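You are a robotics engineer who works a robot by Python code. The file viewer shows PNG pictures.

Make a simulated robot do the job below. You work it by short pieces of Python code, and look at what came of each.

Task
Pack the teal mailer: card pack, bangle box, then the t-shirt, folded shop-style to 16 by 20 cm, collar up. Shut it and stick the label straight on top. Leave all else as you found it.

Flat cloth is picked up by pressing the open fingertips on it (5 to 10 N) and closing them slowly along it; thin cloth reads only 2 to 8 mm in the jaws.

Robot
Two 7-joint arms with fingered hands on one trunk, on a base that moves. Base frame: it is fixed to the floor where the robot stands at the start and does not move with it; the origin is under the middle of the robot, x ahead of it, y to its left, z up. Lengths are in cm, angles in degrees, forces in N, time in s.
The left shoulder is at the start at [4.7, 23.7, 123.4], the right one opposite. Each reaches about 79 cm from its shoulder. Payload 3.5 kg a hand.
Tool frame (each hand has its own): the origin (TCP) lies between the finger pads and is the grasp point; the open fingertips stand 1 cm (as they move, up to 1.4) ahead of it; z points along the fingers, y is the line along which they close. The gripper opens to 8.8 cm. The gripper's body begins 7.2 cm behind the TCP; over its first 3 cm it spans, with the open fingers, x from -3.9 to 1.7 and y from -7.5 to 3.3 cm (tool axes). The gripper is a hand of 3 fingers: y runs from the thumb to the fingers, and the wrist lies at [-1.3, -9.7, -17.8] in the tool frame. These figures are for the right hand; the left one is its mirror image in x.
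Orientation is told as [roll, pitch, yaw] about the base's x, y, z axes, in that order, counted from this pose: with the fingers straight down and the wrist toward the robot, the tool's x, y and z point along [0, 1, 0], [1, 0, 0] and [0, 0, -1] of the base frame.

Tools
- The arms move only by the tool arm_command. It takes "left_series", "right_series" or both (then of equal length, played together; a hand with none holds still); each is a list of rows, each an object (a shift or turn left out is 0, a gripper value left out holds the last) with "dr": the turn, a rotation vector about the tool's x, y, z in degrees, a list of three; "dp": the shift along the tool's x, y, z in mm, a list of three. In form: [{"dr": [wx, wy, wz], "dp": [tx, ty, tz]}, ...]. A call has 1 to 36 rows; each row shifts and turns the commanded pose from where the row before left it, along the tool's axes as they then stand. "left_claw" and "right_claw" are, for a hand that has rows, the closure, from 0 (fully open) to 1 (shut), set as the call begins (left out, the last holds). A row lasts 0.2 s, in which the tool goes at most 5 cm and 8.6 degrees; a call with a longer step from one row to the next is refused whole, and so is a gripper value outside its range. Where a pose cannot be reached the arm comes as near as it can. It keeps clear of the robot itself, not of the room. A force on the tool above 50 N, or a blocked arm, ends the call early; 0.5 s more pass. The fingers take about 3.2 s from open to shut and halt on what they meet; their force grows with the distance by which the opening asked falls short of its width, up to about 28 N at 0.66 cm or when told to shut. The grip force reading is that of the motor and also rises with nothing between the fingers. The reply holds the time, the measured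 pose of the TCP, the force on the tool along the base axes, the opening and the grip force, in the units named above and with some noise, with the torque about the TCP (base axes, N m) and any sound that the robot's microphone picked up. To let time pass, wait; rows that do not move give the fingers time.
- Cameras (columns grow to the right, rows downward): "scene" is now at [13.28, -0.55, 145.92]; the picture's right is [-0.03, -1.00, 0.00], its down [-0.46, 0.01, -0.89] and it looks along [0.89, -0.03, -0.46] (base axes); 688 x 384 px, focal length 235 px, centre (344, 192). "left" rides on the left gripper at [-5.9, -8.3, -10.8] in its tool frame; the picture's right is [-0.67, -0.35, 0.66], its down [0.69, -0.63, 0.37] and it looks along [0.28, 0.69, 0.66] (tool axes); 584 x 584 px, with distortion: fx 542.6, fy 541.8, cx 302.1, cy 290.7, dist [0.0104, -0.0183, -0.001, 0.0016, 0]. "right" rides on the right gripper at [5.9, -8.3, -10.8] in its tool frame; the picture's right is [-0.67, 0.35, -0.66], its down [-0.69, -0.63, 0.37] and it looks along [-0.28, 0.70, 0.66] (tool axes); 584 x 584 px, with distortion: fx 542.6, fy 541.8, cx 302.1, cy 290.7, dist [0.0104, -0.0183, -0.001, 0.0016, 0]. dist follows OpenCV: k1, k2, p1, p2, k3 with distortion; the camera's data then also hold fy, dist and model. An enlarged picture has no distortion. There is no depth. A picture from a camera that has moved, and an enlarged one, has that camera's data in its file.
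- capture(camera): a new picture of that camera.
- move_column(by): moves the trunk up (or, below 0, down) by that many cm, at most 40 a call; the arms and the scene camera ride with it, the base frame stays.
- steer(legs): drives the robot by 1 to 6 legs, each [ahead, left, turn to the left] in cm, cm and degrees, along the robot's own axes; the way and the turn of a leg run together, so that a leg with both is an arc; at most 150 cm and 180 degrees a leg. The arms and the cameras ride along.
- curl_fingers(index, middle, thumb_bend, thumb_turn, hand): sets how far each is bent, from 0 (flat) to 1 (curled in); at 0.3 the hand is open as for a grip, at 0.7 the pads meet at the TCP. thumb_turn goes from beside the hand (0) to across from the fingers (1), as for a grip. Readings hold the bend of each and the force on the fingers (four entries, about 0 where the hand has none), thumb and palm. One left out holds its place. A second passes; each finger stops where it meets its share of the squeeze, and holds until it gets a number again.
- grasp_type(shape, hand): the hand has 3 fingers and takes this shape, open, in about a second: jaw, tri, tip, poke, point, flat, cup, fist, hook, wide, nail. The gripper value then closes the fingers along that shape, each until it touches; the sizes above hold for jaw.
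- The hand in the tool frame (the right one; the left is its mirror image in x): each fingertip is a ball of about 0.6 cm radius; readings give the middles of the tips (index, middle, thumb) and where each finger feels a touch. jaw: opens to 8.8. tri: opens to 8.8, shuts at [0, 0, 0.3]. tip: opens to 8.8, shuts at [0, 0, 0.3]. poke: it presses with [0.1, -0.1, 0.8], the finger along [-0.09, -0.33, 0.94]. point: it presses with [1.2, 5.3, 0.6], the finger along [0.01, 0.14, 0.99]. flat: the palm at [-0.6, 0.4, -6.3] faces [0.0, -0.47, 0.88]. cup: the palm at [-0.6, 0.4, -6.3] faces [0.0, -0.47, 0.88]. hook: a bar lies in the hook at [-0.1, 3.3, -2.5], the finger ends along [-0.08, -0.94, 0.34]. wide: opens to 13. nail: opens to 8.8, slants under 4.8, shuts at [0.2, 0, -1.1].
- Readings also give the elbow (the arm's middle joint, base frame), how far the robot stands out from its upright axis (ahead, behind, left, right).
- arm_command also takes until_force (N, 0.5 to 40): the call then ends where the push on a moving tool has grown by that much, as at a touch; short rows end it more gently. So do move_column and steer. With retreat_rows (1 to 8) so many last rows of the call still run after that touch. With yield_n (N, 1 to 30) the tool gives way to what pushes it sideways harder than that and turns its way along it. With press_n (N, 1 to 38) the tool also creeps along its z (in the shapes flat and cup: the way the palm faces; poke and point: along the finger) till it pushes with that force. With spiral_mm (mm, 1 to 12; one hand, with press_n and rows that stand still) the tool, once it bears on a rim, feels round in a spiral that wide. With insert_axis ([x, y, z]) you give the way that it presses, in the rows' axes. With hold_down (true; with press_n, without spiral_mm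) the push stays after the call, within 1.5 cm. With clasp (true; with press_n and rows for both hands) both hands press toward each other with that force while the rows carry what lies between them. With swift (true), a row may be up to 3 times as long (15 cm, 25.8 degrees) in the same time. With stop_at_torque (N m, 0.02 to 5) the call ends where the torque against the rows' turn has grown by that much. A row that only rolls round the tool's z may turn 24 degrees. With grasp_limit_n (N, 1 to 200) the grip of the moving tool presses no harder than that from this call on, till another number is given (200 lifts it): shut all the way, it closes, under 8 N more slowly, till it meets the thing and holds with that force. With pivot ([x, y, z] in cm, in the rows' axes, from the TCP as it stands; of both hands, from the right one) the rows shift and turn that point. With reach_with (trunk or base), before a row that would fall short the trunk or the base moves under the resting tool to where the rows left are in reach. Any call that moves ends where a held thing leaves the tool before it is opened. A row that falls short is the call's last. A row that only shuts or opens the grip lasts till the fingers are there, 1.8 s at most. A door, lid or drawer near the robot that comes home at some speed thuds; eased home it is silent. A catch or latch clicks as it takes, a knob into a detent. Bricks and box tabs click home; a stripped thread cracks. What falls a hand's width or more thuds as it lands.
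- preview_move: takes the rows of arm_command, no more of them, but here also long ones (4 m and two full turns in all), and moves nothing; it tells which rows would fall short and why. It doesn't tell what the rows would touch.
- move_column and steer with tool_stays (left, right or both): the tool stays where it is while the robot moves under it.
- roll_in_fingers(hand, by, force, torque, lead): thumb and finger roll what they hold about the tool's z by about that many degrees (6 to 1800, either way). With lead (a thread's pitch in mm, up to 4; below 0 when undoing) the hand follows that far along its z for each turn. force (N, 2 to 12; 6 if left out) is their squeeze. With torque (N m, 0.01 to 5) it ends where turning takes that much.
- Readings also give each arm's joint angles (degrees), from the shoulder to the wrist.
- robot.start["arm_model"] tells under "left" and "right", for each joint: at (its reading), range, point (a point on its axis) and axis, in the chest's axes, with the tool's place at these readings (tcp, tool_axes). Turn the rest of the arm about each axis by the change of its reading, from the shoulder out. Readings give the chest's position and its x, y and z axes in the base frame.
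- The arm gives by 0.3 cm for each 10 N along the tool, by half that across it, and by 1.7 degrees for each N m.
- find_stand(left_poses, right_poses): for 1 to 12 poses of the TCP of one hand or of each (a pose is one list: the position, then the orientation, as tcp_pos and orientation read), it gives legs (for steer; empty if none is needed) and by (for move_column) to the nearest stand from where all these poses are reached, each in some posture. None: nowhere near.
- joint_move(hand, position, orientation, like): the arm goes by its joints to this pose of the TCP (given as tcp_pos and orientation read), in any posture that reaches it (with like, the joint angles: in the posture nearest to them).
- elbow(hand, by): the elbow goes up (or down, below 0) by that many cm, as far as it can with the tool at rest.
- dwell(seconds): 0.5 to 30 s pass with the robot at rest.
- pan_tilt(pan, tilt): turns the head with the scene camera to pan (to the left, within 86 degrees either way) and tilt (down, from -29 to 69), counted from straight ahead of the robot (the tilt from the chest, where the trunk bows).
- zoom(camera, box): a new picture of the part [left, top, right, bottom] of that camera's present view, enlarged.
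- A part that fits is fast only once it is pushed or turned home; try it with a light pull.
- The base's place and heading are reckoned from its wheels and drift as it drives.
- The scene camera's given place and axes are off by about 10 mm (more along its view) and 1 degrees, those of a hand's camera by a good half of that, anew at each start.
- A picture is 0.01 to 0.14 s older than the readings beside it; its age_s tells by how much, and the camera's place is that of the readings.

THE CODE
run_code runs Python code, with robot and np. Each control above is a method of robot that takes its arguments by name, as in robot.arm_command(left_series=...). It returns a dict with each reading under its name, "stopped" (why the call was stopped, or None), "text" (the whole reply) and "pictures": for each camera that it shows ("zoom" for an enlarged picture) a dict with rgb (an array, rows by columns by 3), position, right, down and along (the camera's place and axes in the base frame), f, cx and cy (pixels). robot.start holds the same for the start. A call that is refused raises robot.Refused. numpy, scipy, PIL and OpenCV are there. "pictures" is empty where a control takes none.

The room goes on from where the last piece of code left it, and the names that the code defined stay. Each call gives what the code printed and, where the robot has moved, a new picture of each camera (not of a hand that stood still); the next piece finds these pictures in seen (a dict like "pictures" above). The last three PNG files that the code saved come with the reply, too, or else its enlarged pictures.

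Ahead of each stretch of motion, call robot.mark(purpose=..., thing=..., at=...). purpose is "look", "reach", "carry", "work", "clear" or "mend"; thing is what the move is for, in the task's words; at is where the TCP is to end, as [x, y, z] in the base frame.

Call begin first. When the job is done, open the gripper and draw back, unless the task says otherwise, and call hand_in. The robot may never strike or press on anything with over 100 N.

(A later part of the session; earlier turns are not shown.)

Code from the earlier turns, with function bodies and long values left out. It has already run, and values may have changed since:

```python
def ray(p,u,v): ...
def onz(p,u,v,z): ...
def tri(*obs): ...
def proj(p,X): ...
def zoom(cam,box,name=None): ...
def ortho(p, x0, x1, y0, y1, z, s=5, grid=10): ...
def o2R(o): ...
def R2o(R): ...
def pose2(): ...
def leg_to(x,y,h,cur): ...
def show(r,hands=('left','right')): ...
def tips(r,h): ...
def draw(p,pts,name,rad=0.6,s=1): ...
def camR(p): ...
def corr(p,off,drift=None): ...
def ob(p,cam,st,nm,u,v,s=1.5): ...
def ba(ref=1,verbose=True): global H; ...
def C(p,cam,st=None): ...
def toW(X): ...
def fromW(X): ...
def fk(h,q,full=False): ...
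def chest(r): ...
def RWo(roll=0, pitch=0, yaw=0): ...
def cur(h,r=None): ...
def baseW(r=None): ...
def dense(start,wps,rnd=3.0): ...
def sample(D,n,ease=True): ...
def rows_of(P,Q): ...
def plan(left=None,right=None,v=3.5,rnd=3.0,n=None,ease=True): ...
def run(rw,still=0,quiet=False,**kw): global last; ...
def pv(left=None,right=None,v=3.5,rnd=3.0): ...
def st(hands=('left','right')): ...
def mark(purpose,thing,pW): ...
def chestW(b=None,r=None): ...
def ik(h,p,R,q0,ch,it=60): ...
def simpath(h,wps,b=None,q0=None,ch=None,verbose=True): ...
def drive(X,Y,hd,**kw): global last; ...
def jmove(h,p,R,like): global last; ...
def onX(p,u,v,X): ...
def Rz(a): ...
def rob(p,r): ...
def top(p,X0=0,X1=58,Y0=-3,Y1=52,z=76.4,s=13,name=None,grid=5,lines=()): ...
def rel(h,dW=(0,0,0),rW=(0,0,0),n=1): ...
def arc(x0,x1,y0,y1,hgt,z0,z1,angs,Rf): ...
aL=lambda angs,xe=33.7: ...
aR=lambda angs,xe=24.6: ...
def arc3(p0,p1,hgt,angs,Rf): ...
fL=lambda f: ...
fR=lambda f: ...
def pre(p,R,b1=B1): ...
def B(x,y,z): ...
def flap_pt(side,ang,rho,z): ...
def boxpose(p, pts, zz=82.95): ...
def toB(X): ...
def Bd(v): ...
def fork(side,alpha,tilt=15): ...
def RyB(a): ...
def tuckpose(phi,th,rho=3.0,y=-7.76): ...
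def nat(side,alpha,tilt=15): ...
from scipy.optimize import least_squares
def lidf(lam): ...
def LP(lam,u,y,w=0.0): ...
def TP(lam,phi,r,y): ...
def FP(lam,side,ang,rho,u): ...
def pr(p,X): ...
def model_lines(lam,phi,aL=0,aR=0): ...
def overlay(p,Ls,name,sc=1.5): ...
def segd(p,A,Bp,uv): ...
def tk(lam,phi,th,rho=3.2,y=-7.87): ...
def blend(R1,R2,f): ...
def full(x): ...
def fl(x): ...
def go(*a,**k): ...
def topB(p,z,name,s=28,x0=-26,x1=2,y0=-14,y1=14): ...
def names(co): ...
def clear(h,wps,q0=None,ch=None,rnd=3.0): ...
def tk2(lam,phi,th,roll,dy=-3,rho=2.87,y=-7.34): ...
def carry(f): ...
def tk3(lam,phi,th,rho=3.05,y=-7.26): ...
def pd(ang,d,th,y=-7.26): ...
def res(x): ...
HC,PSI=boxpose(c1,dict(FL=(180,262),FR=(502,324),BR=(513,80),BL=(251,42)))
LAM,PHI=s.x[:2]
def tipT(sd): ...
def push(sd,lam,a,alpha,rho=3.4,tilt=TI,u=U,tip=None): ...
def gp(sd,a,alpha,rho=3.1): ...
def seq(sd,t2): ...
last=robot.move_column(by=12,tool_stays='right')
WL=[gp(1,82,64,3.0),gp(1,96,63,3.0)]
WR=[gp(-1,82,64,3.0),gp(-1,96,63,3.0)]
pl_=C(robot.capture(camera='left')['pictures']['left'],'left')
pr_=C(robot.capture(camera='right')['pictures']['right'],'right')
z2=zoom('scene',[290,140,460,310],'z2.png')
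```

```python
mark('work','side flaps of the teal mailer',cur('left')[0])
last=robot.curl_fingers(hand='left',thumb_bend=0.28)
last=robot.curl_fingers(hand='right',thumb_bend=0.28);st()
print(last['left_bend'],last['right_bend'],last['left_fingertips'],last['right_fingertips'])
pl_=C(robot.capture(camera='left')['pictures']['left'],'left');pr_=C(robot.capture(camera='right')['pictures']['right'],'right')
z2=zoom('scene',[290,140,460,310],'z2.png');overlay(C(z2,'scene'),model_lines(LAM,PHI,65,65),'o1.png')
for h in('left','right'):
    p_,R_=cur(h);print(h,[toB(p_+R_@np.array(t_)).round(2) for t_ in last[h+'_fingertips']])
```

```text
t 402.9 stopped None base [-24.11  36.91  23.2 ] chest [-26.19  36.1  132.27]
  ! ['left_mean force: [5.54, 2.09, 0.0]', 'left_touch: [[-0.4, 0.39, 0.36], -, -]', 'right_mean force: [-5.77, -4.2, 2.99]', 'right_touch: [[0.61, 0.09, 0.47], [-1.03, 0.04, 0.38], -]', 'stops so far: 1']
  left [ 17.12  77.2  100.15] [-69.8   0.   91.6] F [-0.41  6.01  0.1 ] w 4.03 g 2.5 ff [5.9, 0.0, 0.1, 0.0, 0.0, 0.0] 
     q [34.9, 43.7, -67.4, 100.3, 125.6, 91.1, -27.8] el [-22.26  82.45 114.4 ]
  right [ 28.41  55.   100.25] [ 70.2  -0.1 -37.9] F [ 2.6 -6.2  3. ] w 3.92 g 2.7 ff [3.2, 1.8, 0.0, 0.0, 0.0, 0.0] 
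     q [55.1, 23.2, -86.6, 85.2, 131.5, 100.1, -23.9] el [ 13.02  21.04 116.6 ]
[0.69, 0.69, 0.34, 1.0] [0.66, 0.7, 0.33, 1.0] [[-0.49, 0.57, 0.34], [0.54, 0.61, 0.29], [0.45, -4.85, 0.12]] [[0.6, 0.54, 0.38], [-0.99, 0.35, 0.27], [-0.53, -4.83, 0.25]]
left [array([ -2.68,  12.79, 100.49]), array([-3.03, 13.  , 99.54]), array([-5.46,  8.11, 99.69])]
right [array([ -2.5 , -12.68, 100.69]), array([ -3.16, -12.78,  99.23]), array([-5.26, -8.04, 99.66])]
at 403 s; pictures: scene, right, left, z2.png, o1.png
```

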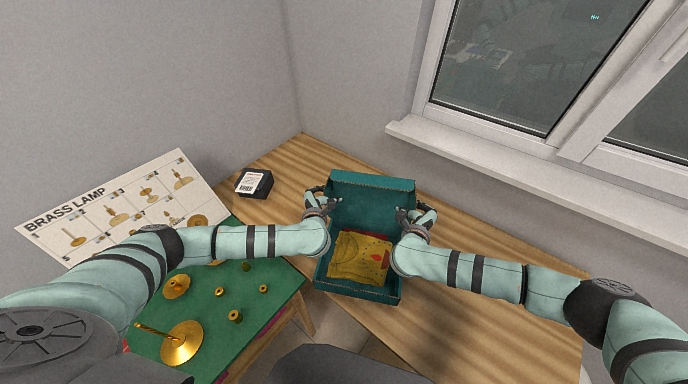

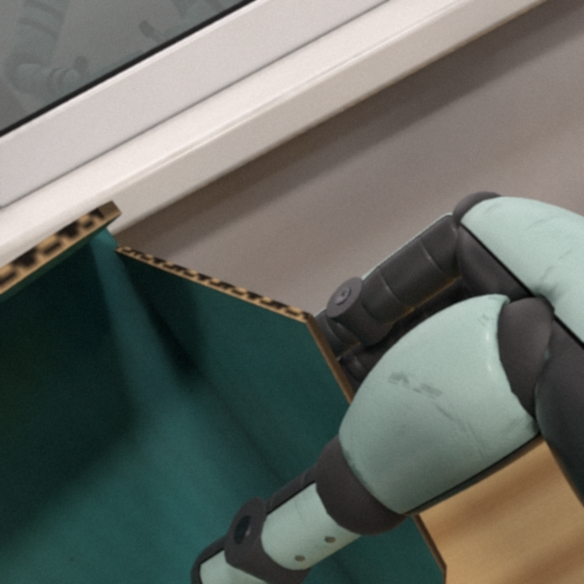

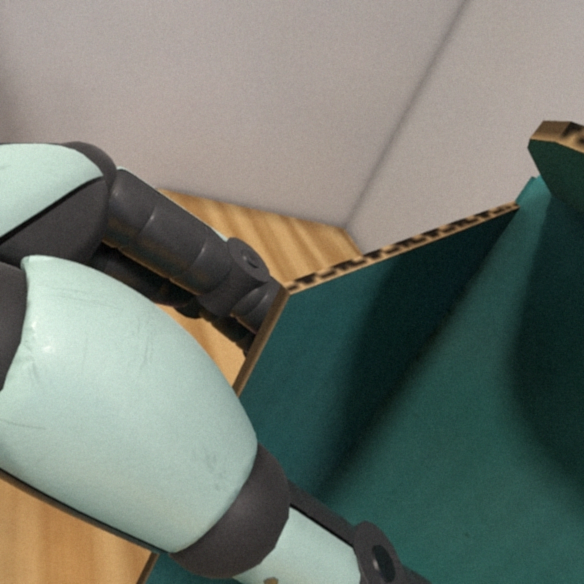

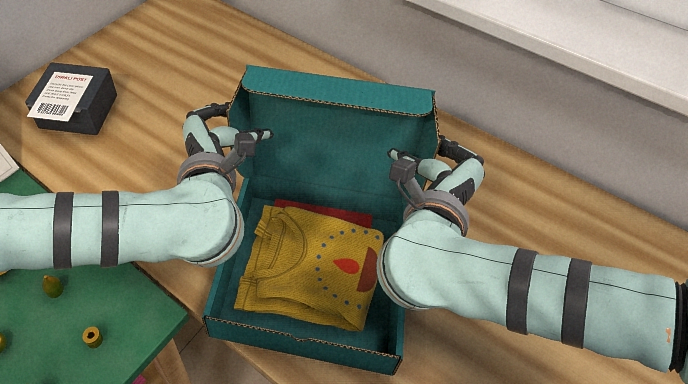

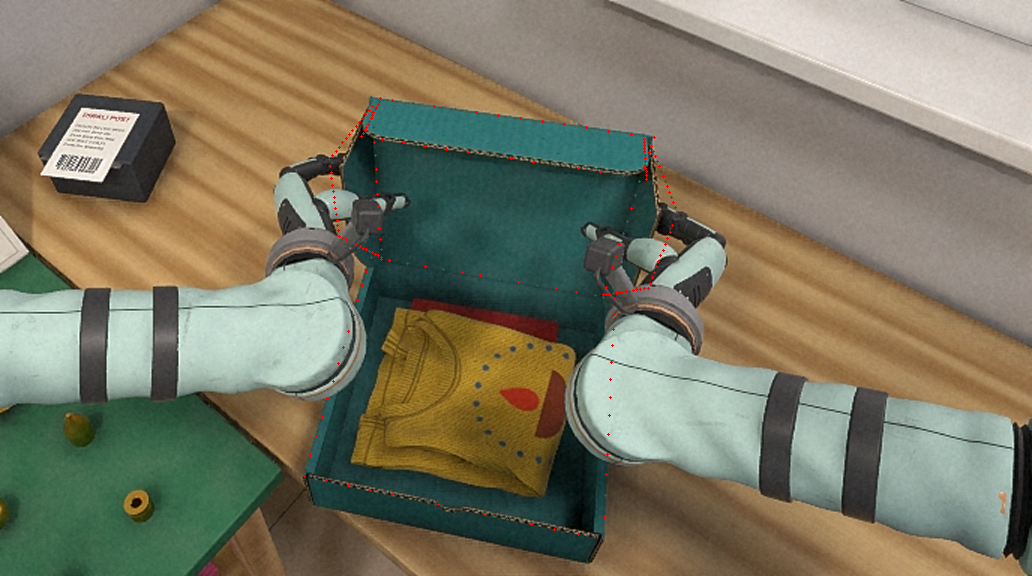

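```python
TIP={1:np.array(last['left_fingertips'][0]),-1:np.array(last['right_fingertips'][0])}
def at_tip(sd,x,y,z,alpha,tilt):
    R_=nat(sd,alpha,tilt);return B(x,sd*y,z)-R_@TIP[sd],R_
A=[(-2.7,12.6,100.58,50,21),(-2.8,12.42,100.55,35,23),(-2.9,12.28,100.52,20,26),(-3.0,12.15,100.5,5,28)]
WL=[at_tip(1,*a) for a in A];WR=[at_tip(-1,*a) for a in A]
def arcp(dl,y=12.1,alpha=5,tilt=28,x0=-3.0,z0=100.5):
    rr=np.hypot(x0,z0-82.95);a0=np.arctan2(z0-82.95,-x0)-np.radians(dl)
    return (-rr*np.cos(a0),y,82.95+rr*np.sin(a0),alpha,tilt)
for sd,h,W_ in((1,'left',WL),(-1,'right',WR)): simpath(h,W_+[at_tip(sd,*arcp(d_)) for d_ in(20,40,64)])
r=pv(left=WL,right=WR,rnd=0.2)
if 'every row' in r['text']:
    mark('work','side flaps of the teal mailer',WL[-1][0])
    go(left=WL,right=WR,v=2.6,rnd=0.2,still=2)
    pl_=C(robot.capture(camera='left')['pictures']['left'],'left');pr_=C(robot.capture(camera='right')['pictures']['right'],'right')
    z2=zoom('scene',[290,140,460,310],'z2.png');overlay(C(z2,'scene'),model_lines(87,PHI,92,92),'o1.png')
    for h in('left','right'):
        p_,R_=cur(h);print(h,[toB(p_+R_@np.array(t_)).round(2) for t_ in last[h+'_fingertips']])
```

```text
left [ 17.05  77.16 100.24] err 0.02 q [ 35.  52. -69. 102. 132.  68. -18.] sh [-31.  60. 133.] el [-24.  85. 117.] wr [ -2.  72. 105.]
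left [ 16.94  77.14 100.23] err 0.02 q [ 37.  58. -70.  99. 135.  44.  -8.] sh [-31.  60. 133.] el [-26.  87. 119.] wr [ -3.  77. 106.]
left [ 16.86  77.17 100.23] err 0.03 q [ 37.  61. -67.  94. 133.  19.   3.] sh [-31.  60. 133.] el [-26.  88. 121.] wr [ -2.  81. 107.]
left [ 16.83  77.22 100.23] err 0.02 q [ 30.  54. -48.  83. 131. -15.   6.] sh [-31.  60. 133.] el [-27.  86. 117.] wr [  0.  86. 107.]
left [11.65 74.56 98.14] err 0.01 q [ 20.  58. -47.  94. 128.  -9.   3.] sh [-32.  60. 132.] el [-32.  86. 116.] wr [ -5.  83. 105.]
left [ 7.4  72.43 94.19] err 0.02 q [  8.  53. -40.  96. 126. -10.  -5.] sh [-32.  60. 132.] el [-36.  83. 113.] wr [ -9.  81. 101.]
left [ 4.26 70.85 87.67] err 0.02 q [ -2.  39. -29.  87. 128. -22. -18.] sh [-32.  60. 132.] el [-38.  77. 108.] wr [-13.  80.  95.]
right [ 28.25  54.78 100.16] err 0.02 q [ 55.  32. -88.  90. 136.  79. -17.] sh [-12.  16. 133.] el [ 14.  17. 118.] wr [ 13.  43. 105.]
right [ 28.18  54.7  100.15] err 0.02 q [ 56.  38. -89.  91. 139.  56.  -9.] sh [-12.  17. 133.] el [ 15.  14. 120.] wr [ 16.  39. 106.]
right [ 28.18  54.62 100.15] err 0.03 q [ 58.  42. -89.  87. 139.  32.  -0.] sh [-12.  17. 133.] el [ 16.  13. 122.] wr [ 20.  37. 107.]
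right [ 28.23  54.58 100.15] err 0.03 q [ 51.  41. -74.  78. 130.   1.  10.] sh [-12.  16. 133.] el [ 15.  12. 119.] wr [ 25.  36. 107.]
right [23.   52.01 98.06] err 0.02 q [ 48.  46. -80.  90. 127.  12.   5.] sh [-12.  16. 133.] el [ 14.   9. 119.] wr [ 20.  33. 105.]
right [18.75 49.88 94.11] err 0.02 q [ 39.  46. -77.  93. 120.  15.   3.] sh [-12.  16. 133.] el [ 11.   7. 116.] wr [ 16.  31. 101.]
right [15.62 48.3  87.6 ] err 0.03 q [ 14.  32. -49.  84. 101.  -7.   5.] sh [-13.  16. 132.] el [  0.   7. 107.] wr [13. 30. 95.]
preview 10 every row is in reach
left fingertips at the last pose, as now bent (base frame): [[122.2, -38.9, 100.6], [122.6, -38.5, 99.7], [119.4, -34.2, 99.8]]
right fingertips at the last pose, as now bent (base frame): [[102.6, -52.0, 100.5], [101.8, -52.3, 99.1], [99.4, -47.7, 99.6]]
t 405.9 stopped None base [-24.11  36.91  23.2 ] chest [-26.11  36.15 132.31]
  ! ['left_mean force: [5.42, 1.04, -1.6]', 'left_touch: [[-0.67, 0.18, 0.81], -, -]', 'right_mean force: [-6.53, -4.65, 1.12]', 'right_touch: [[0.9, 0.1, 0.76], -, -]', "left joints allow a turn about the tool's z of: [70.0, -140.0]", "right joints allow a turn about the tool's z of: [120.0, 0.0]", 'stops so far: 1']
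  left [ 16.97  77.41 100.26] [-62.   -0.2  31.8] F [-0.57  5.52 -1.6 ] w 3.63 g 4.3 ff [8.1, 0.0, 0.0, 0.1, 0.0, 0.0] 
     q [28.8, 54.5, -46.6, 83.6, 129.8, -15.5, 6.8] el [-27.19  85.63 117.2 ]
  right [ 28.42  54.58 100.16] [62.2  0.  21.6] F [ 3.53 -7.53  1.1 ] w 3.29 g 3.2 ff [7.0, 0.1, 0.0, 0.0, 0.1, 0.0] 
     q [51.6, 41.7, -74.5, 78.6, 130.1, 1.2, 9.3] el [ 14.7   11.74 119.4 ]
left [array([ -3.2 ,  12.34, 100.56]), array([-2.89, 12.73, 99.67]), array([-8.3 , 12.44, 99.72])]
right [array([ -3.45, -12.41, 100.43]), array([ -3.1 , -13.06,  99.14]), array([ -8.24, -12.4 ,  99.57])]
at 406 s; pictures: scene, right, left, z2.png, o1.png
```

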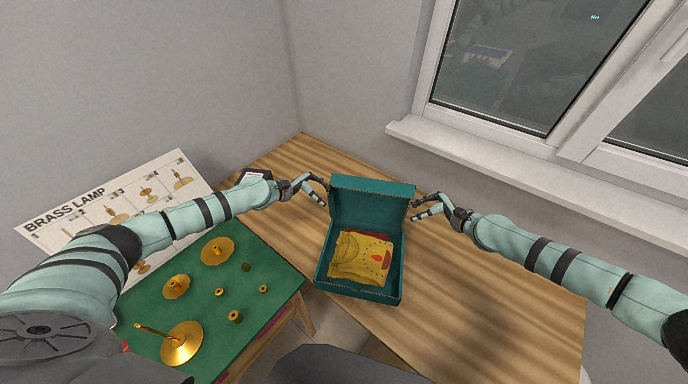

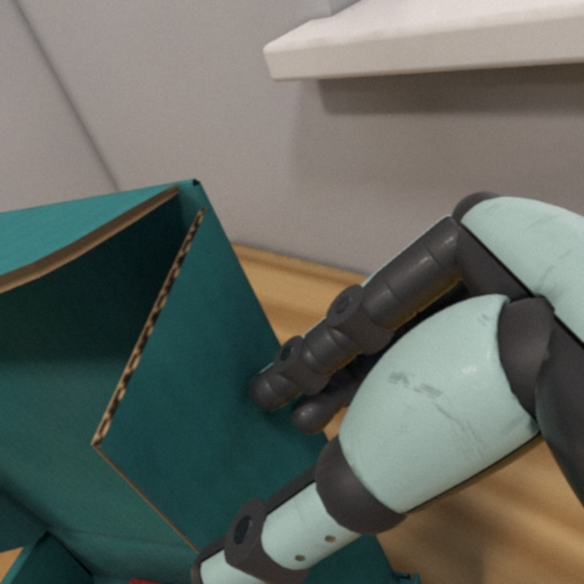

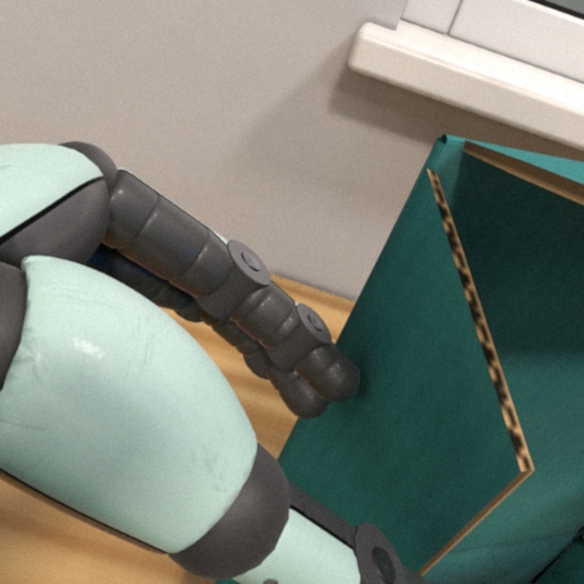

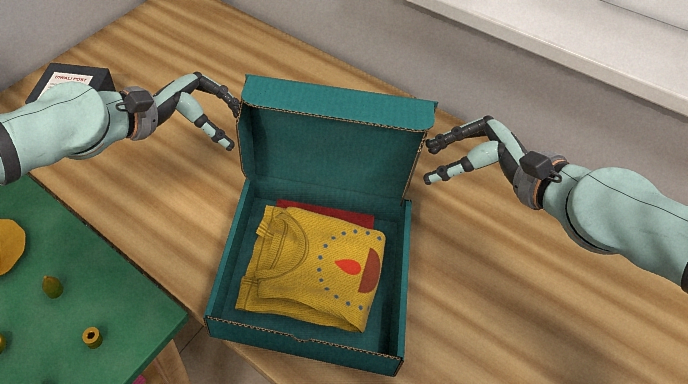

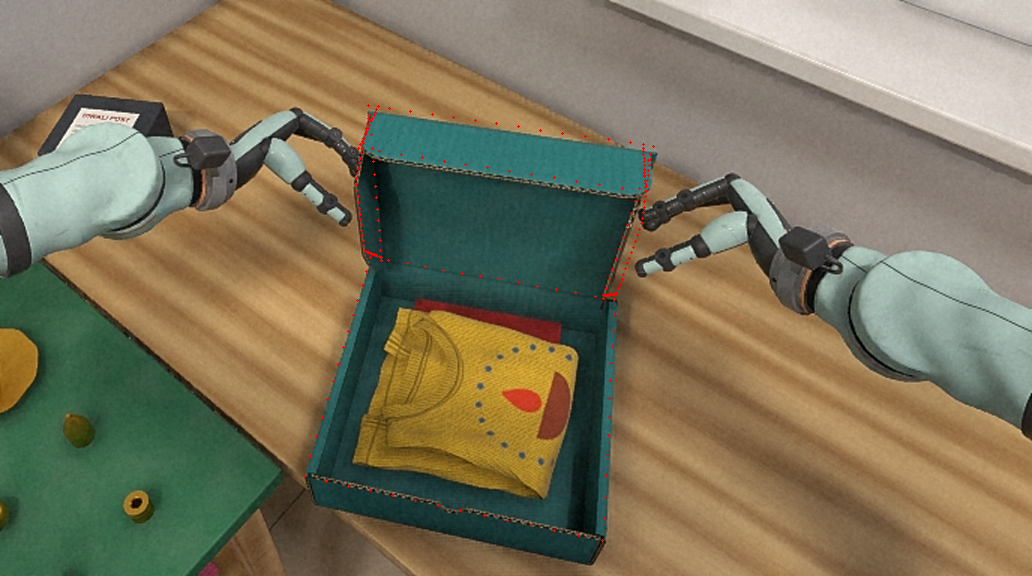

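```python
c2=C(z2,'scene')
HCs,PSIs=HC.copy(),PSI
def res(x):
    Pb,Lp,Tp,Fp=full(np.r_[x[0],x[1],82.95,x[2],0,0,x[3],76,x[4],x[5]])
    O=[(pl_,Fp(1,5.8,20.95),(527,469),.3),(pl_,Fp(1,0.3,22.55),(431,172),.3),(pr_,Fp(-1,5.8,20.95),(95,443),.3),(pr_,Fp(-1,0.3,22.55),(203,210),.3),
       (c2,Pb(-24.05,12.9,82.95),(204,316),1),(c2,Pb(-24.05,-12.9,82.95),(404,360),1),(c2,Pb(.1,-12.9,82.95),(412,201),1),(c2,Lp(23.65,11.7),(245,74),1),(c2,Lp(23.65,-11.7),(438,102),1)]
    return np.concatenate([(pr(c,P)[0]-uv)*w_ for c,P,uv,w_ in O])
s=least_squares(res,[HC[0],HC[1],PSI,85,95,95]);print(s.x.round(2),s.fun.round(1),HC,PSI)
```

```text
[ 25.84  67.36  26.61  84.98  90.46 104.27] [-0.3 -2.5 -0.5  5.3  0.5 -1.4  1.3  3.9 -0.2  1.5 -0.9  0.4 -1.1 -1.6
  0.7  0.7 -0.9  0.5] [25.73 67.56  0.  ] 26.66847636762228
at 406 s; pictures: none, as the robot has not moved
```

```python
x_fit=s.x.copy()
def arcw(sd,dl):
    a=list(arcp(dl,y={1:11.93,-1:12.27}[sd],x0=-3.0,z0=100.5));return at_tip(sd,*a)
WL=[arcw(1,d_) for d_ in(2,8,16,24,32,40)];WR=[arcw(-1,d_) for d_ in(2,8,16,24,32,40)]
r=pv(left=WL,right=WR,rnd=0.2)
if 'every row' in r['text']:
    mark('work','lid of the teal mailer',WL[-1][0])
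    go(left=WL,right=WR,v=1.3,rnd=0.2,still=2)
    pl_=C(robot.capture(camera='left')['pictures']['left'],'left');pr_=C(robot.capture(camera='right')['pictures']['right'],'right')
    z2=zoom('scene',[290,170,440,320],'z2.png');overlay(C(z2,'scene'),model_lines(45,PHI,95,95),'o1.png')
```

```text
preview 6 every row is in reach
left fingertips at the last pose, as now bent (base frame): [[115.8, -29.7, 94.6], [116.3, -29.7, 93.7], [113.0, -25.4, 93.7]]
right fingertips at the last pose, as now bent (base frame): [[95.9, -42.8, 94.5], [95.5, -43.5, 93.1], [93.2, -39.0, 93.6]]
t 408.8 stopped None base [-24.11  36.91  23.2 ] chest [-26.24  36.08 132.31]
  ! ['left_mean force: [4.97, 1.9, 2.99]', 'left_touch: [[-0.63, 0.11, 0.78], -, -]', 'right_mean force: [-7.17, -5.07, 1.24]', 'right_touch: [[0.91, 0.07, 0.92], -, -]', "left joints allow a turn about the tool's z of: [120.0, -150.0]", "right joints allow a turn about the tool's z of: [40.0, 0.0]", 'stops so far: 1']
  left [ 7.54 72.22 94.33] [-62.1  -0.2  31.5] F [-1.22  5.21  3.2 ] w 3.48 g 3.9 ff [7.9, 0.0, 0.1, 0.0, 0.1, 0.0] 
     q [7.5, 52.3, -38.2, 95.9, 123.1, -10.9, -2.0] el [-35.67  82.62 113.  ]
  right [18.8  49.66 94.13] [62.  -0.1 21.8] F [ 3.92 -7.69  1.2 ] w 3.29 g 3.7 ff [6.3, 0.0, 0.1, 0.1, 0.0, 0.0] 
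     q [39.2, 46.4, -78.3, 93.4, 118.5, 15.5, 4.5] el [ 11.28   6.55 116.1 ]
at 409 s; pictures: scene, right, left, z2.png, o1.png
```

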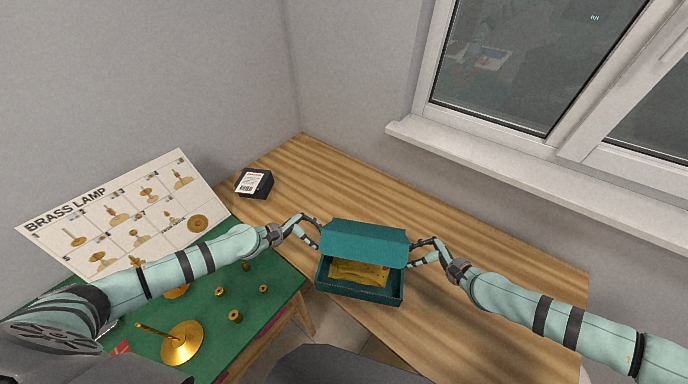

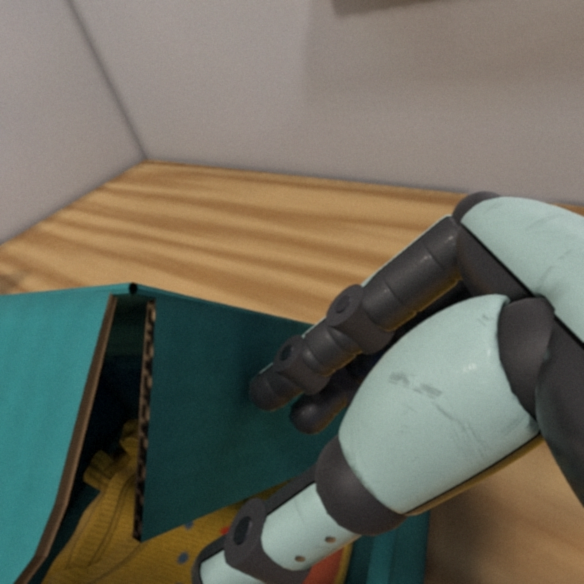

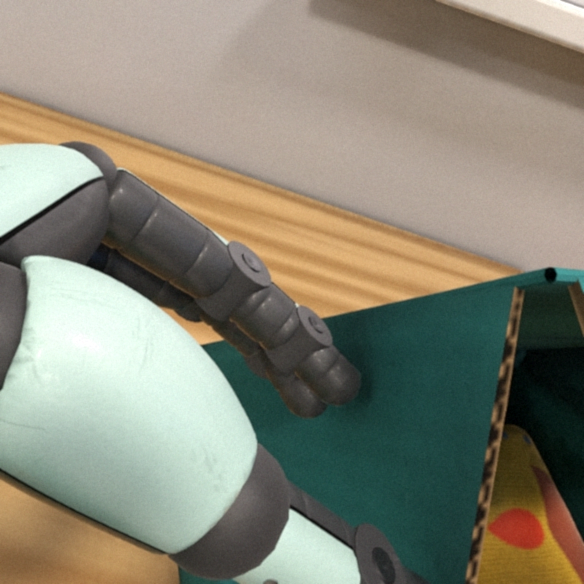

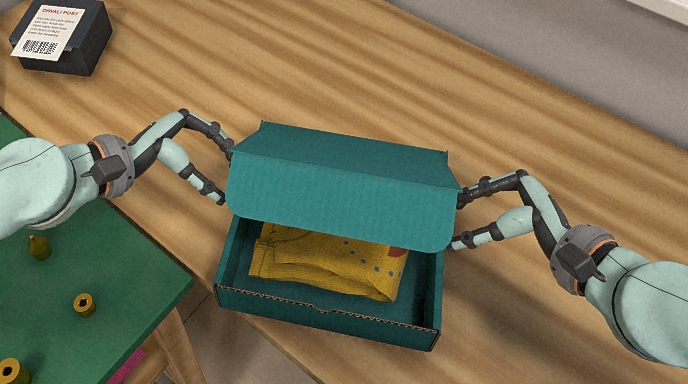

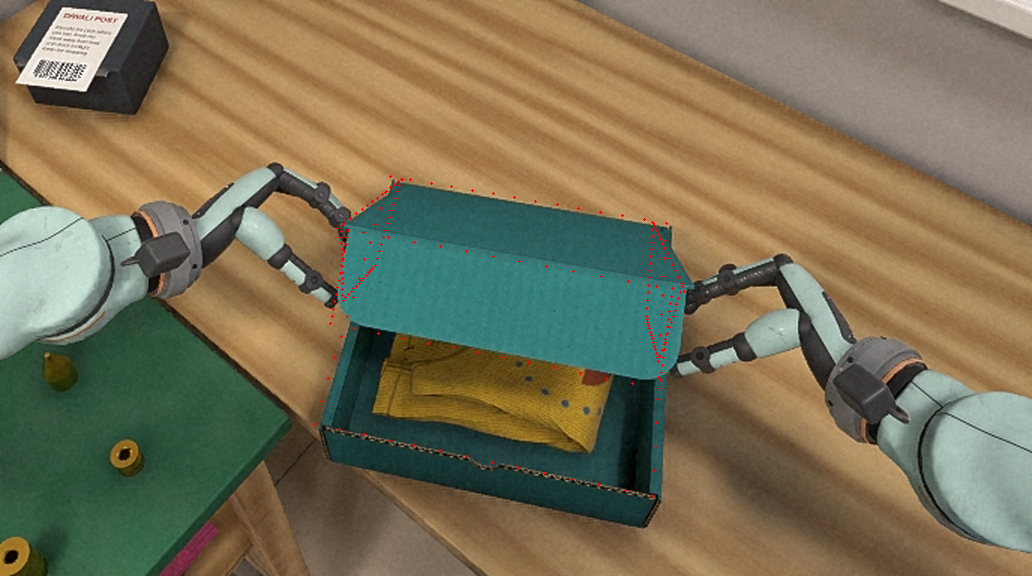

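```python
c2=C(z2,'scene')
def res(x):
    Pb,Lp,Tp,Fp=full(np.r_[x[0],x[1],82.95,x[2],0,0,x[3],x[6],x[4],x[5]])
    O=[(pl_,Fp(1,0.3,22.55),(519,288),.3),(pr_,Fp(-1,5.8,20.95),(139,538),.3),(pr_,Fp(-1,0.3,22.55),(152,301),.3),
       (c2,Pb(-24.05,12.9,82.95),(214,285),1),(c2,Pb(-24.05,-12.9,82.95),(440,331),1),(c2,Lp(23.65,11.7),(232,150),1),(c2,Lp(23.65,-11.7),(462,191),1)]
    return np.r_[np.concatenate([(pr(c,P)[0]-uv)*w_ for c,P,uv,w_ in O]),.3*segd(pl_,Fp(1,0.3,22.55),Fp(1,5.8,20.95),(473,580)),[segd(c2,Tp(6.3,10),Tp(6.3,-10),q) for q in[(250,217),(430,251)]]]
s=least_squares(res,[HC[0],HC[1],PSI,45,95,95,76]);print(s.x.round(2),s.fun.round(1));x_fit=s.x.copy()
print(toB([x_fit[0],x_fit[1],0]))
if min(x_fit[4:6])>88:
    dd=x_fit[3]-21.5
    WL=[arcw(1,40+dd*f_) for f_ in(.33,.66,1)];WR=[arcw(-1,40+dd*f_) for f_ in(.33,.66,1)]
    clear('left',WL,rnd=.2);r=pv(left=WL,right=WR,rnd=0.2)
    if 'every row' in r['text']:
        mark('work','lid of the teal mailer',WL[-1][0])
        go(left=WL,right=WR,v=1.1,rnd=0.2,still=2)
        pl_=C(robot.capture(camera='left')['pictures']['left'],'left');pr_=C(robot.capture(camera='right')['pictures']['right'],'right')
        z2=zoom('scene',[290,190,430,320],'z2.png')
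```

```text
[ 25.54  66.87  26.88  46.81  92.51 107.86  87.38] [-4.3  1.   0.7 -1.7  4.3  0.6 -1.   2.8  0.2  4.7 -2.2 -0.2  1.2  0.1
  0.3  0.3 -0.3]
[-0.48 -0.53  0.  ]
left err 0.01 stem 11.3 lowest elbow 107.6 [ -2.  38. -27.  86. 127. -23. -17.]
preview 3 every row is in reach
left fingertips at the last pose, as now bent (base frame): [[113.8, -26.5, 87.6], [114.3, -26.6, 86.6], [111.1, -22.3, 86.7]]
right fingertips at the last pose, as now bent (base frame): [[93.9, -39.9, 87.5], [93.5, -40.5, 86.2], [91.2, -36.0, 86.7]]
t 411.1 stopped None base [-24.11  36.91  23.2 ] chest [-26.24  36.04 132.27]
  ! ['left_mean force: [5.46, 1.16, 2.41]', 'left_touch: [[-0.71, 0.08, 0.84], -, -]', 'right_mean force: [-5.29, -4.1, -0.77]', 'right_touch: [[0.91, 0.23, 0.9], -, -]', "left joints allow a turn about the tool's z of: [80.0, -10.0]", "right joints allow a turn about the tool's z of: [0.0, -80.0]", 'stops so far: 1']
  left [ 4.24 70.56 87.3 ] [-62.3   0.4  31.6] F [-0.39  5.4   1.8 ] w 3.44 g 3.0 ff [6.6, 0.0, 0.1, 0.1, 0.0, 0.0] 
     q [-2.5, 37.7, -27.0, 86.2, 126.1, -23.4, -15.7] el [-38.05  76.09 107.6 ]
  right [15.55 48.09 87.25] [62.1 -0.1 21.9] F [ 3.56 -5.82 -0.2 ] w 3.37 g 2.6 ff [5.6, 0.0, 0.0, 0.1, 0.1, 0.0] 
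     q [25.2, 39.1, -69.4, 84.3, 81.1, 11.0, 30.4] el [  5.8    6.27 110.4 ]
at 411 s; pictures: scene, right, left, z2.png
```

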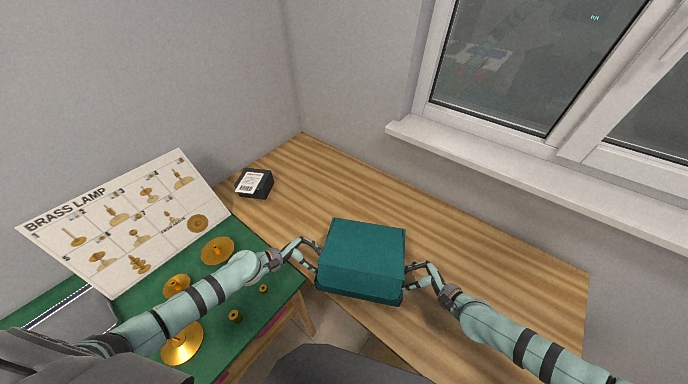

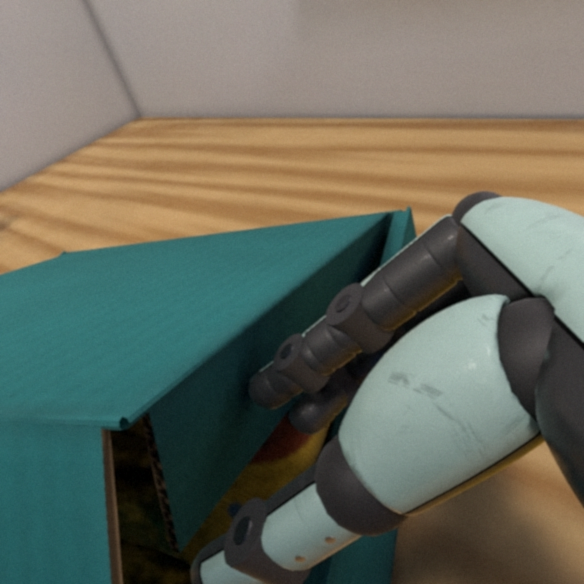

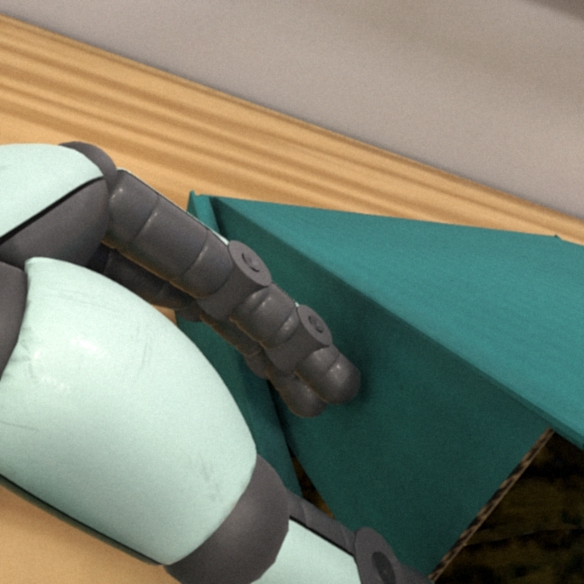

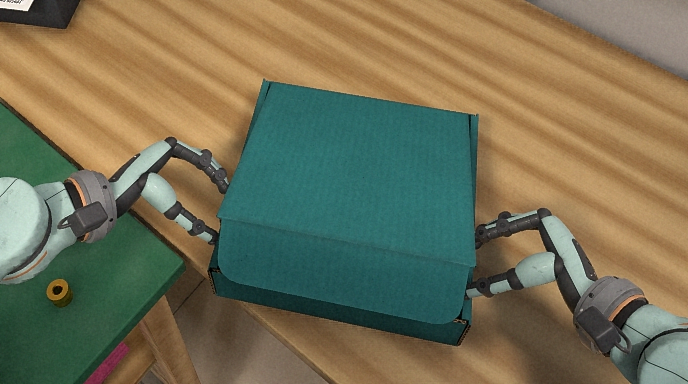

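```python
c2=C(z2,'scene')
def res(x):
    Pb,Lp,Tp,Fp=full(np.r_[x[0],x[1],82.95,x[2],0,0,x[3],x[6],x[4],x[5]])
    O=[(pr_,Fp(-1,5.8,20.95),(178,553),.2),(pr_,Lp(23.65,-11.6),(125,423),.2),(pr_,Pb(.1,-12.9,82.95),(411,209),.3),(pl_,Pb(.1,12.9,82.95),(190,192),.3),(pl_,Fp(1,0.3,22.55),(552,430),.2),
       (c2,Pb(-24.05,12.9,82.95),(208,268),1),(c2,Pb(-24.05,-12.9,82.95),(470,321),1),(c2,Pb(.1,12.9,82.95),(263,79),1),(c2,Pb(.1,-12.9,82.95),(479,115),1),(c2,Lp(23.65,11.7),(218,217),1),(c2,Lp(23.65,-11.7),(476,266),1)]
    return np.r_[np.concatenate([(pr(c,P)[0]-uv)*w_ for c,P,uv,w_ in O]),.2*segd(pl_,Fp(1,0.3,22.55),Fp(1,5.8,20.95),(435,578)),[segd(c2,Tp(6.3,10),Tp(6.3,-10),q) for q in[(245,284),(440,322)]]]
s=least_squares(res,[HC[0],HC[1],PSI,21,95,105,76]);print(s.x.round(2),s.fun.round(1));x_fit=s.x.copy()
HC=np.r_[x_fit[:2],0];PSI=x_fit[2];cen_old=B(-12,0,0);print(cen_old)
cen=np.array([15.2,64.0,0]);PSI_n=2.0
def carry(h,f):
    p_,R_=cur(h);Q=Rz((PSI_n-PSI)*f);return cen_old+(cen-cen_old)*f+Q@(p_-cen_old),Q@R_
WL=[carry('left',f_) for f_ in(.33,.66,1)];WR=[carry('right',f_) for f_ in(.33,.66,1)]
simpath('left',WL);simpath('right',WR);clear('left',WL,rnd=.2);r=pv(left=WL,right=WR,rnd=0.2)
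```

```text
[ 25.67  67.04  27.39  21.18  94.96 111.96  76.98] [ 0.9 -1.9  1.4 -0.5 -0.2 -0.8  0.7  0.4 -4.8 -1.7  0.8  4.   0.9  3.7
  0.7  0.1 -1.7 -1.6  0.2  0.6 -0.5  0.4  0.5  0.7 -0.7]
[15.02 61.52  0.  ]
left [ 5.73 72.85 87.3 ] err 0.02 q [  5.  37. -26.  75. 134. -40. -16.] sh [-32.  60. 132.] el [-34.  78. 108.] wr [-10.  84.  95.]
left [ 7.42 74.92 87.3 ] err 0.03 q [ 15.  36. -26.  60. 141. -56. -17.] sh [-32.  60. 132.] el [-29.  79. 109.] wr [-6. 88. 95.]
left [ 9.34 76.78 87.3 ] err 0.03 q [ 28.  31. -27.  36. 147. -76. -20.] sh [-31.  60. 133.] el [-22.  78. 111.] wr [-2. 92. 95.]
right [13.64 48.97 87.25] err 0.03 q [ 23.  37. -72.  89. 112.  24.  -6.] sh [-13.  16. 133.] el [  4.   7. 109.] wr [ 8. 31. 94.]
right [11.77 50.14 87.25] err 0.03 q [ 21.  33. -73.  92. 116.  39. -19.] sh [-13.  16. 132.] el [  3.   8. 108.] wr [ 4. 33. 94.]
right [ 9.92 51.63 87.25] err 0.01 q [ 17.  27. -72.  93. 114.  52. -28.] sh [-13.  16. 132.] el [ -0.   9. 106.] wr [-1. 36. 94.]
left err 0.03 stem 11.3 lowest elbow 107.6 [ 28.  31. -27.  36. 147. -76. -20.]
preview 6 every row is in reach
left fingertips at the last pose, as now bent (base frame): [[120.6, -30.6, 87.6], [120.9, -30.9, 86.6], [119.9, -25.8, 86.8]]
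right fingertips at the last pose, as now bent (base frame): [[96.9, -34.1, 87.5], [96.1, -34.4, 86.2], [96.0, -29.3, 86.6]]
at 411 s; pictures: scene
```

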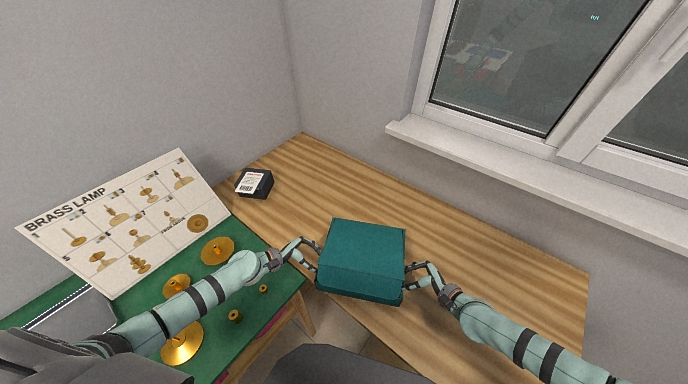

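```python
mark('mend','teal mailer',WL[-1][0])
go(left=WL,right=WR,v=1.6,rnd=0.2,still=1)
HC=cen+Rz(PSI_n)@[12,0,0];PSI=PSI_n
z2=zoom('scene',[290,190,430,320],'z2.png');overlay(C(z2,'scene'),model_lines(21.2,77,90,90)[:3],'o1.png')
```

```text
t 413.3 stopped None base [-24.11  36.91  23.2 ] chest [-26.21  36.1  132.27]
  ! ["left joints allow a turn about the tool's z of: [10.0, -120.0]", "right joints allow a turn about the tool's z of: [100.0, -360.0]", 'stops so far: 1']
  left [ 9.36 76.66 87.27] [-62.2   0.5   6.2] F [ 2.31 -1.62  0.7 ] w 3.85 g 0.1 ff [0.1, 0.1, 0.0, 0.0, 0.0, 0.1] 
     q [26.8, 30.6, -22.0, 38.1, 142.5, -77.1, -17.6] el [-22.15  78.09 110.1 ]
  right [ 9.78 51.78 87.14] [61.6 -0.  -3.3] F [ 0.94 -2.75  0.4 ] w 4.0 g 0.1 ff [0.1, 0.0, 0.0, 0.0, 0.0, 0.0] 
     q [12.6, 25.2, -67.7, 93.2, 114.5, 48.5, -32.3] el [ -2.09   9.14 104.8 ]
at 413 s; pictures: scene, right, left, z2.png, o1.png
```

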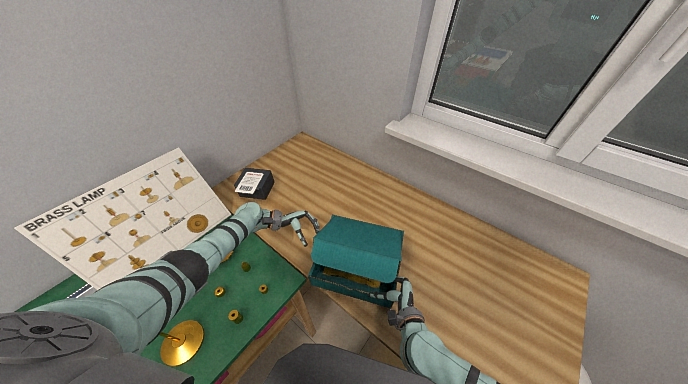

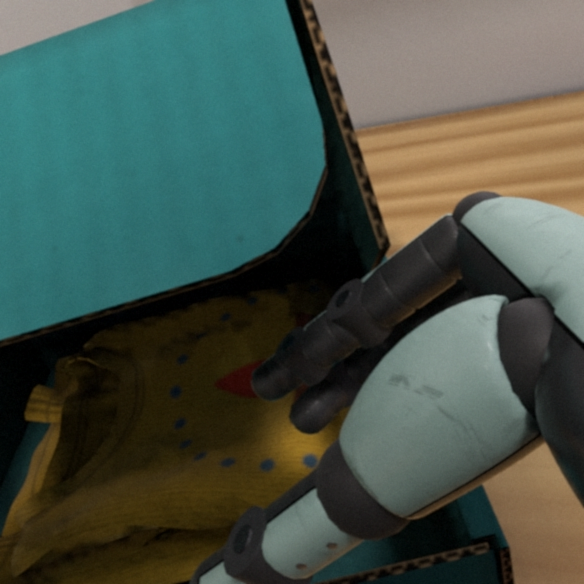

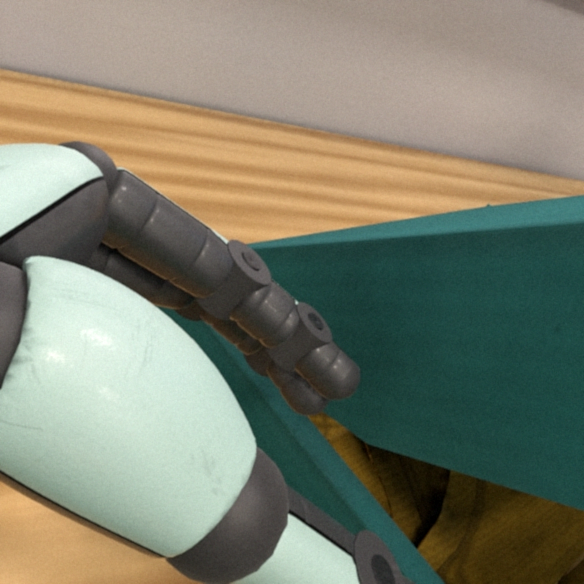

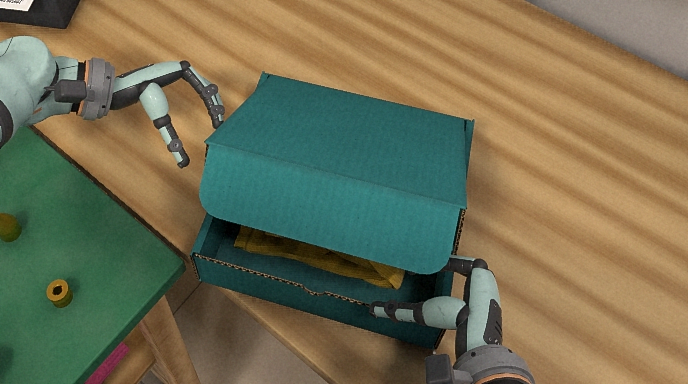

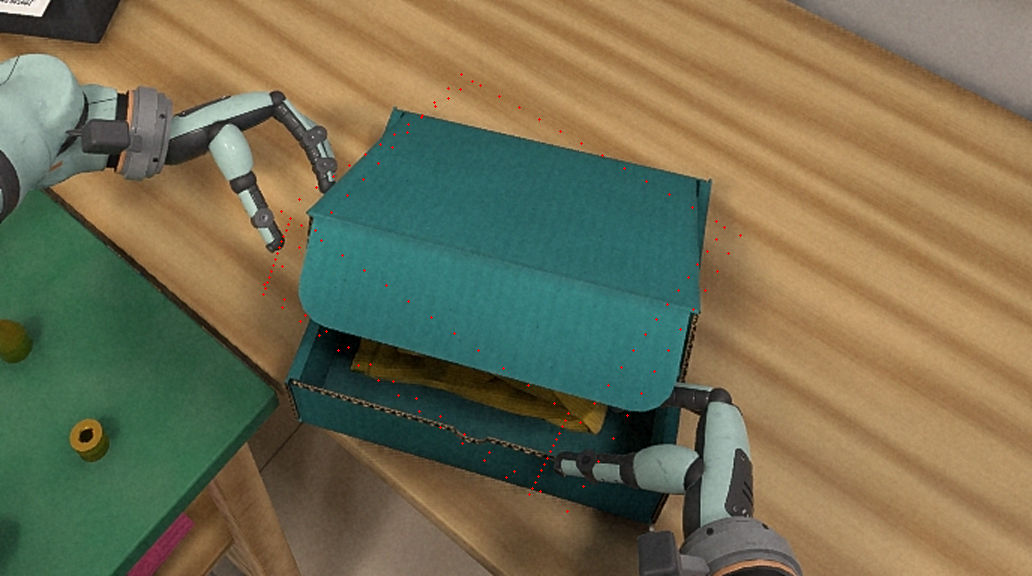

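```python
c2=C(z2,'scene')
pl_=C(robot.capture(camera='left')['pictures']['left'],'left');pr_=C(robot.capture(camera='right')['pictures']['right'],'right')
def res(x):
    Pb,Lp,Tp,Fp=full(np.r_[x[0],x[1],82.95,x[2],0,0,x[3],x[6],x[4],x[5]])
    O=[(pr_,Fp(-1,5.8,20.95),(384,252),.2),(pl_,Fp(1,5.8,10.35),(366,442),.2),
       (c2,Pb(-24.05,12.9,82.95),(192,254),1),(c2,Pb(-24.05,-12.9,76.1),(433,349),1),(c2,Pb(.1,12.9,82.95),(263,72),1),(c2,Pb(.1,-12.9,82.95),(474,120),1),(c2,Lp(23.65,11.7),(205,141),1),(c2,Lp(23.65,-11.7),(467,208),1)]
    return np.r_[np.concatenate([(pr(c,P)[0]-uv)*w_ for c,P,uv,w_ in O]),[segd(c2,Tp(6.3,10),Tp(6.3,-10),q) for q in[(225,218),(415,272)]]]
s=least_squares(res,[25,66,22,35,90,90,76]);print(s.x.round(2),s.fun.round(1));x_fit=s.x.copy()
HC=np.r_[x_fit[:2],0];PSI=x_fit[2];LAM=x_fit[3];PHI=x_fit[6];print(B(-12,0,0))
ML=model_lines(LAM,PHI,x_fit[4],x_fit[5])
overlay(pl_,ML,'o_left.png',1.2);overlay(pr_,ML,'o_right.png',1.2)
for h in('left','right'):
    p_,R_=cur(h);print(h,[toB(p_+R_@np.array(t_)).round(2) for t_ in last[h+'_fingertips']],toB(p_),R2o(Rz(-PSI)@R_))
print('tuck edge',toB(TP(LAM,PHI,6.3,0)),'flap corner',toB(FP(LAM,-1,90,5.8,20.95)))
z3=zoom('scene',[375,225,435,305],'z3.png')
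```

```text
[25.69 67.46 22.6  36.87 86.52 87.67 78.43] [-0.5 -1.4 -0.7 -1.7 -1.4  0.7  1.7  1.4  0.8 -1.4 -0.1 -0.7  0.7  0.8
 -1.7  0.3 -0.7  0.6]
[14.61 62.85  0.  ]
left [array([-11.5 ,  14.34,  87.65]), array([-10.99,  14.54,  86.72]), array([-16.34,  16.39,  86.75])] [-11.54  14.76  87.27] [-62.2   0.5 -16.4]
right [array([-20.18,  -7.97,  87.35]), array([-20.51,  -8.73,  86.12]), array([-25.36,  -6.23,  86.62])] [-20.71  -8.37  87.14] [ 61.6   0.  -25.9]
tuck edge [-23.63   0.    92.96] flap corner [-20.24 -11.7   90.88]
at 413 s; pictures: o_left.png, o_right.png, z3.png
```

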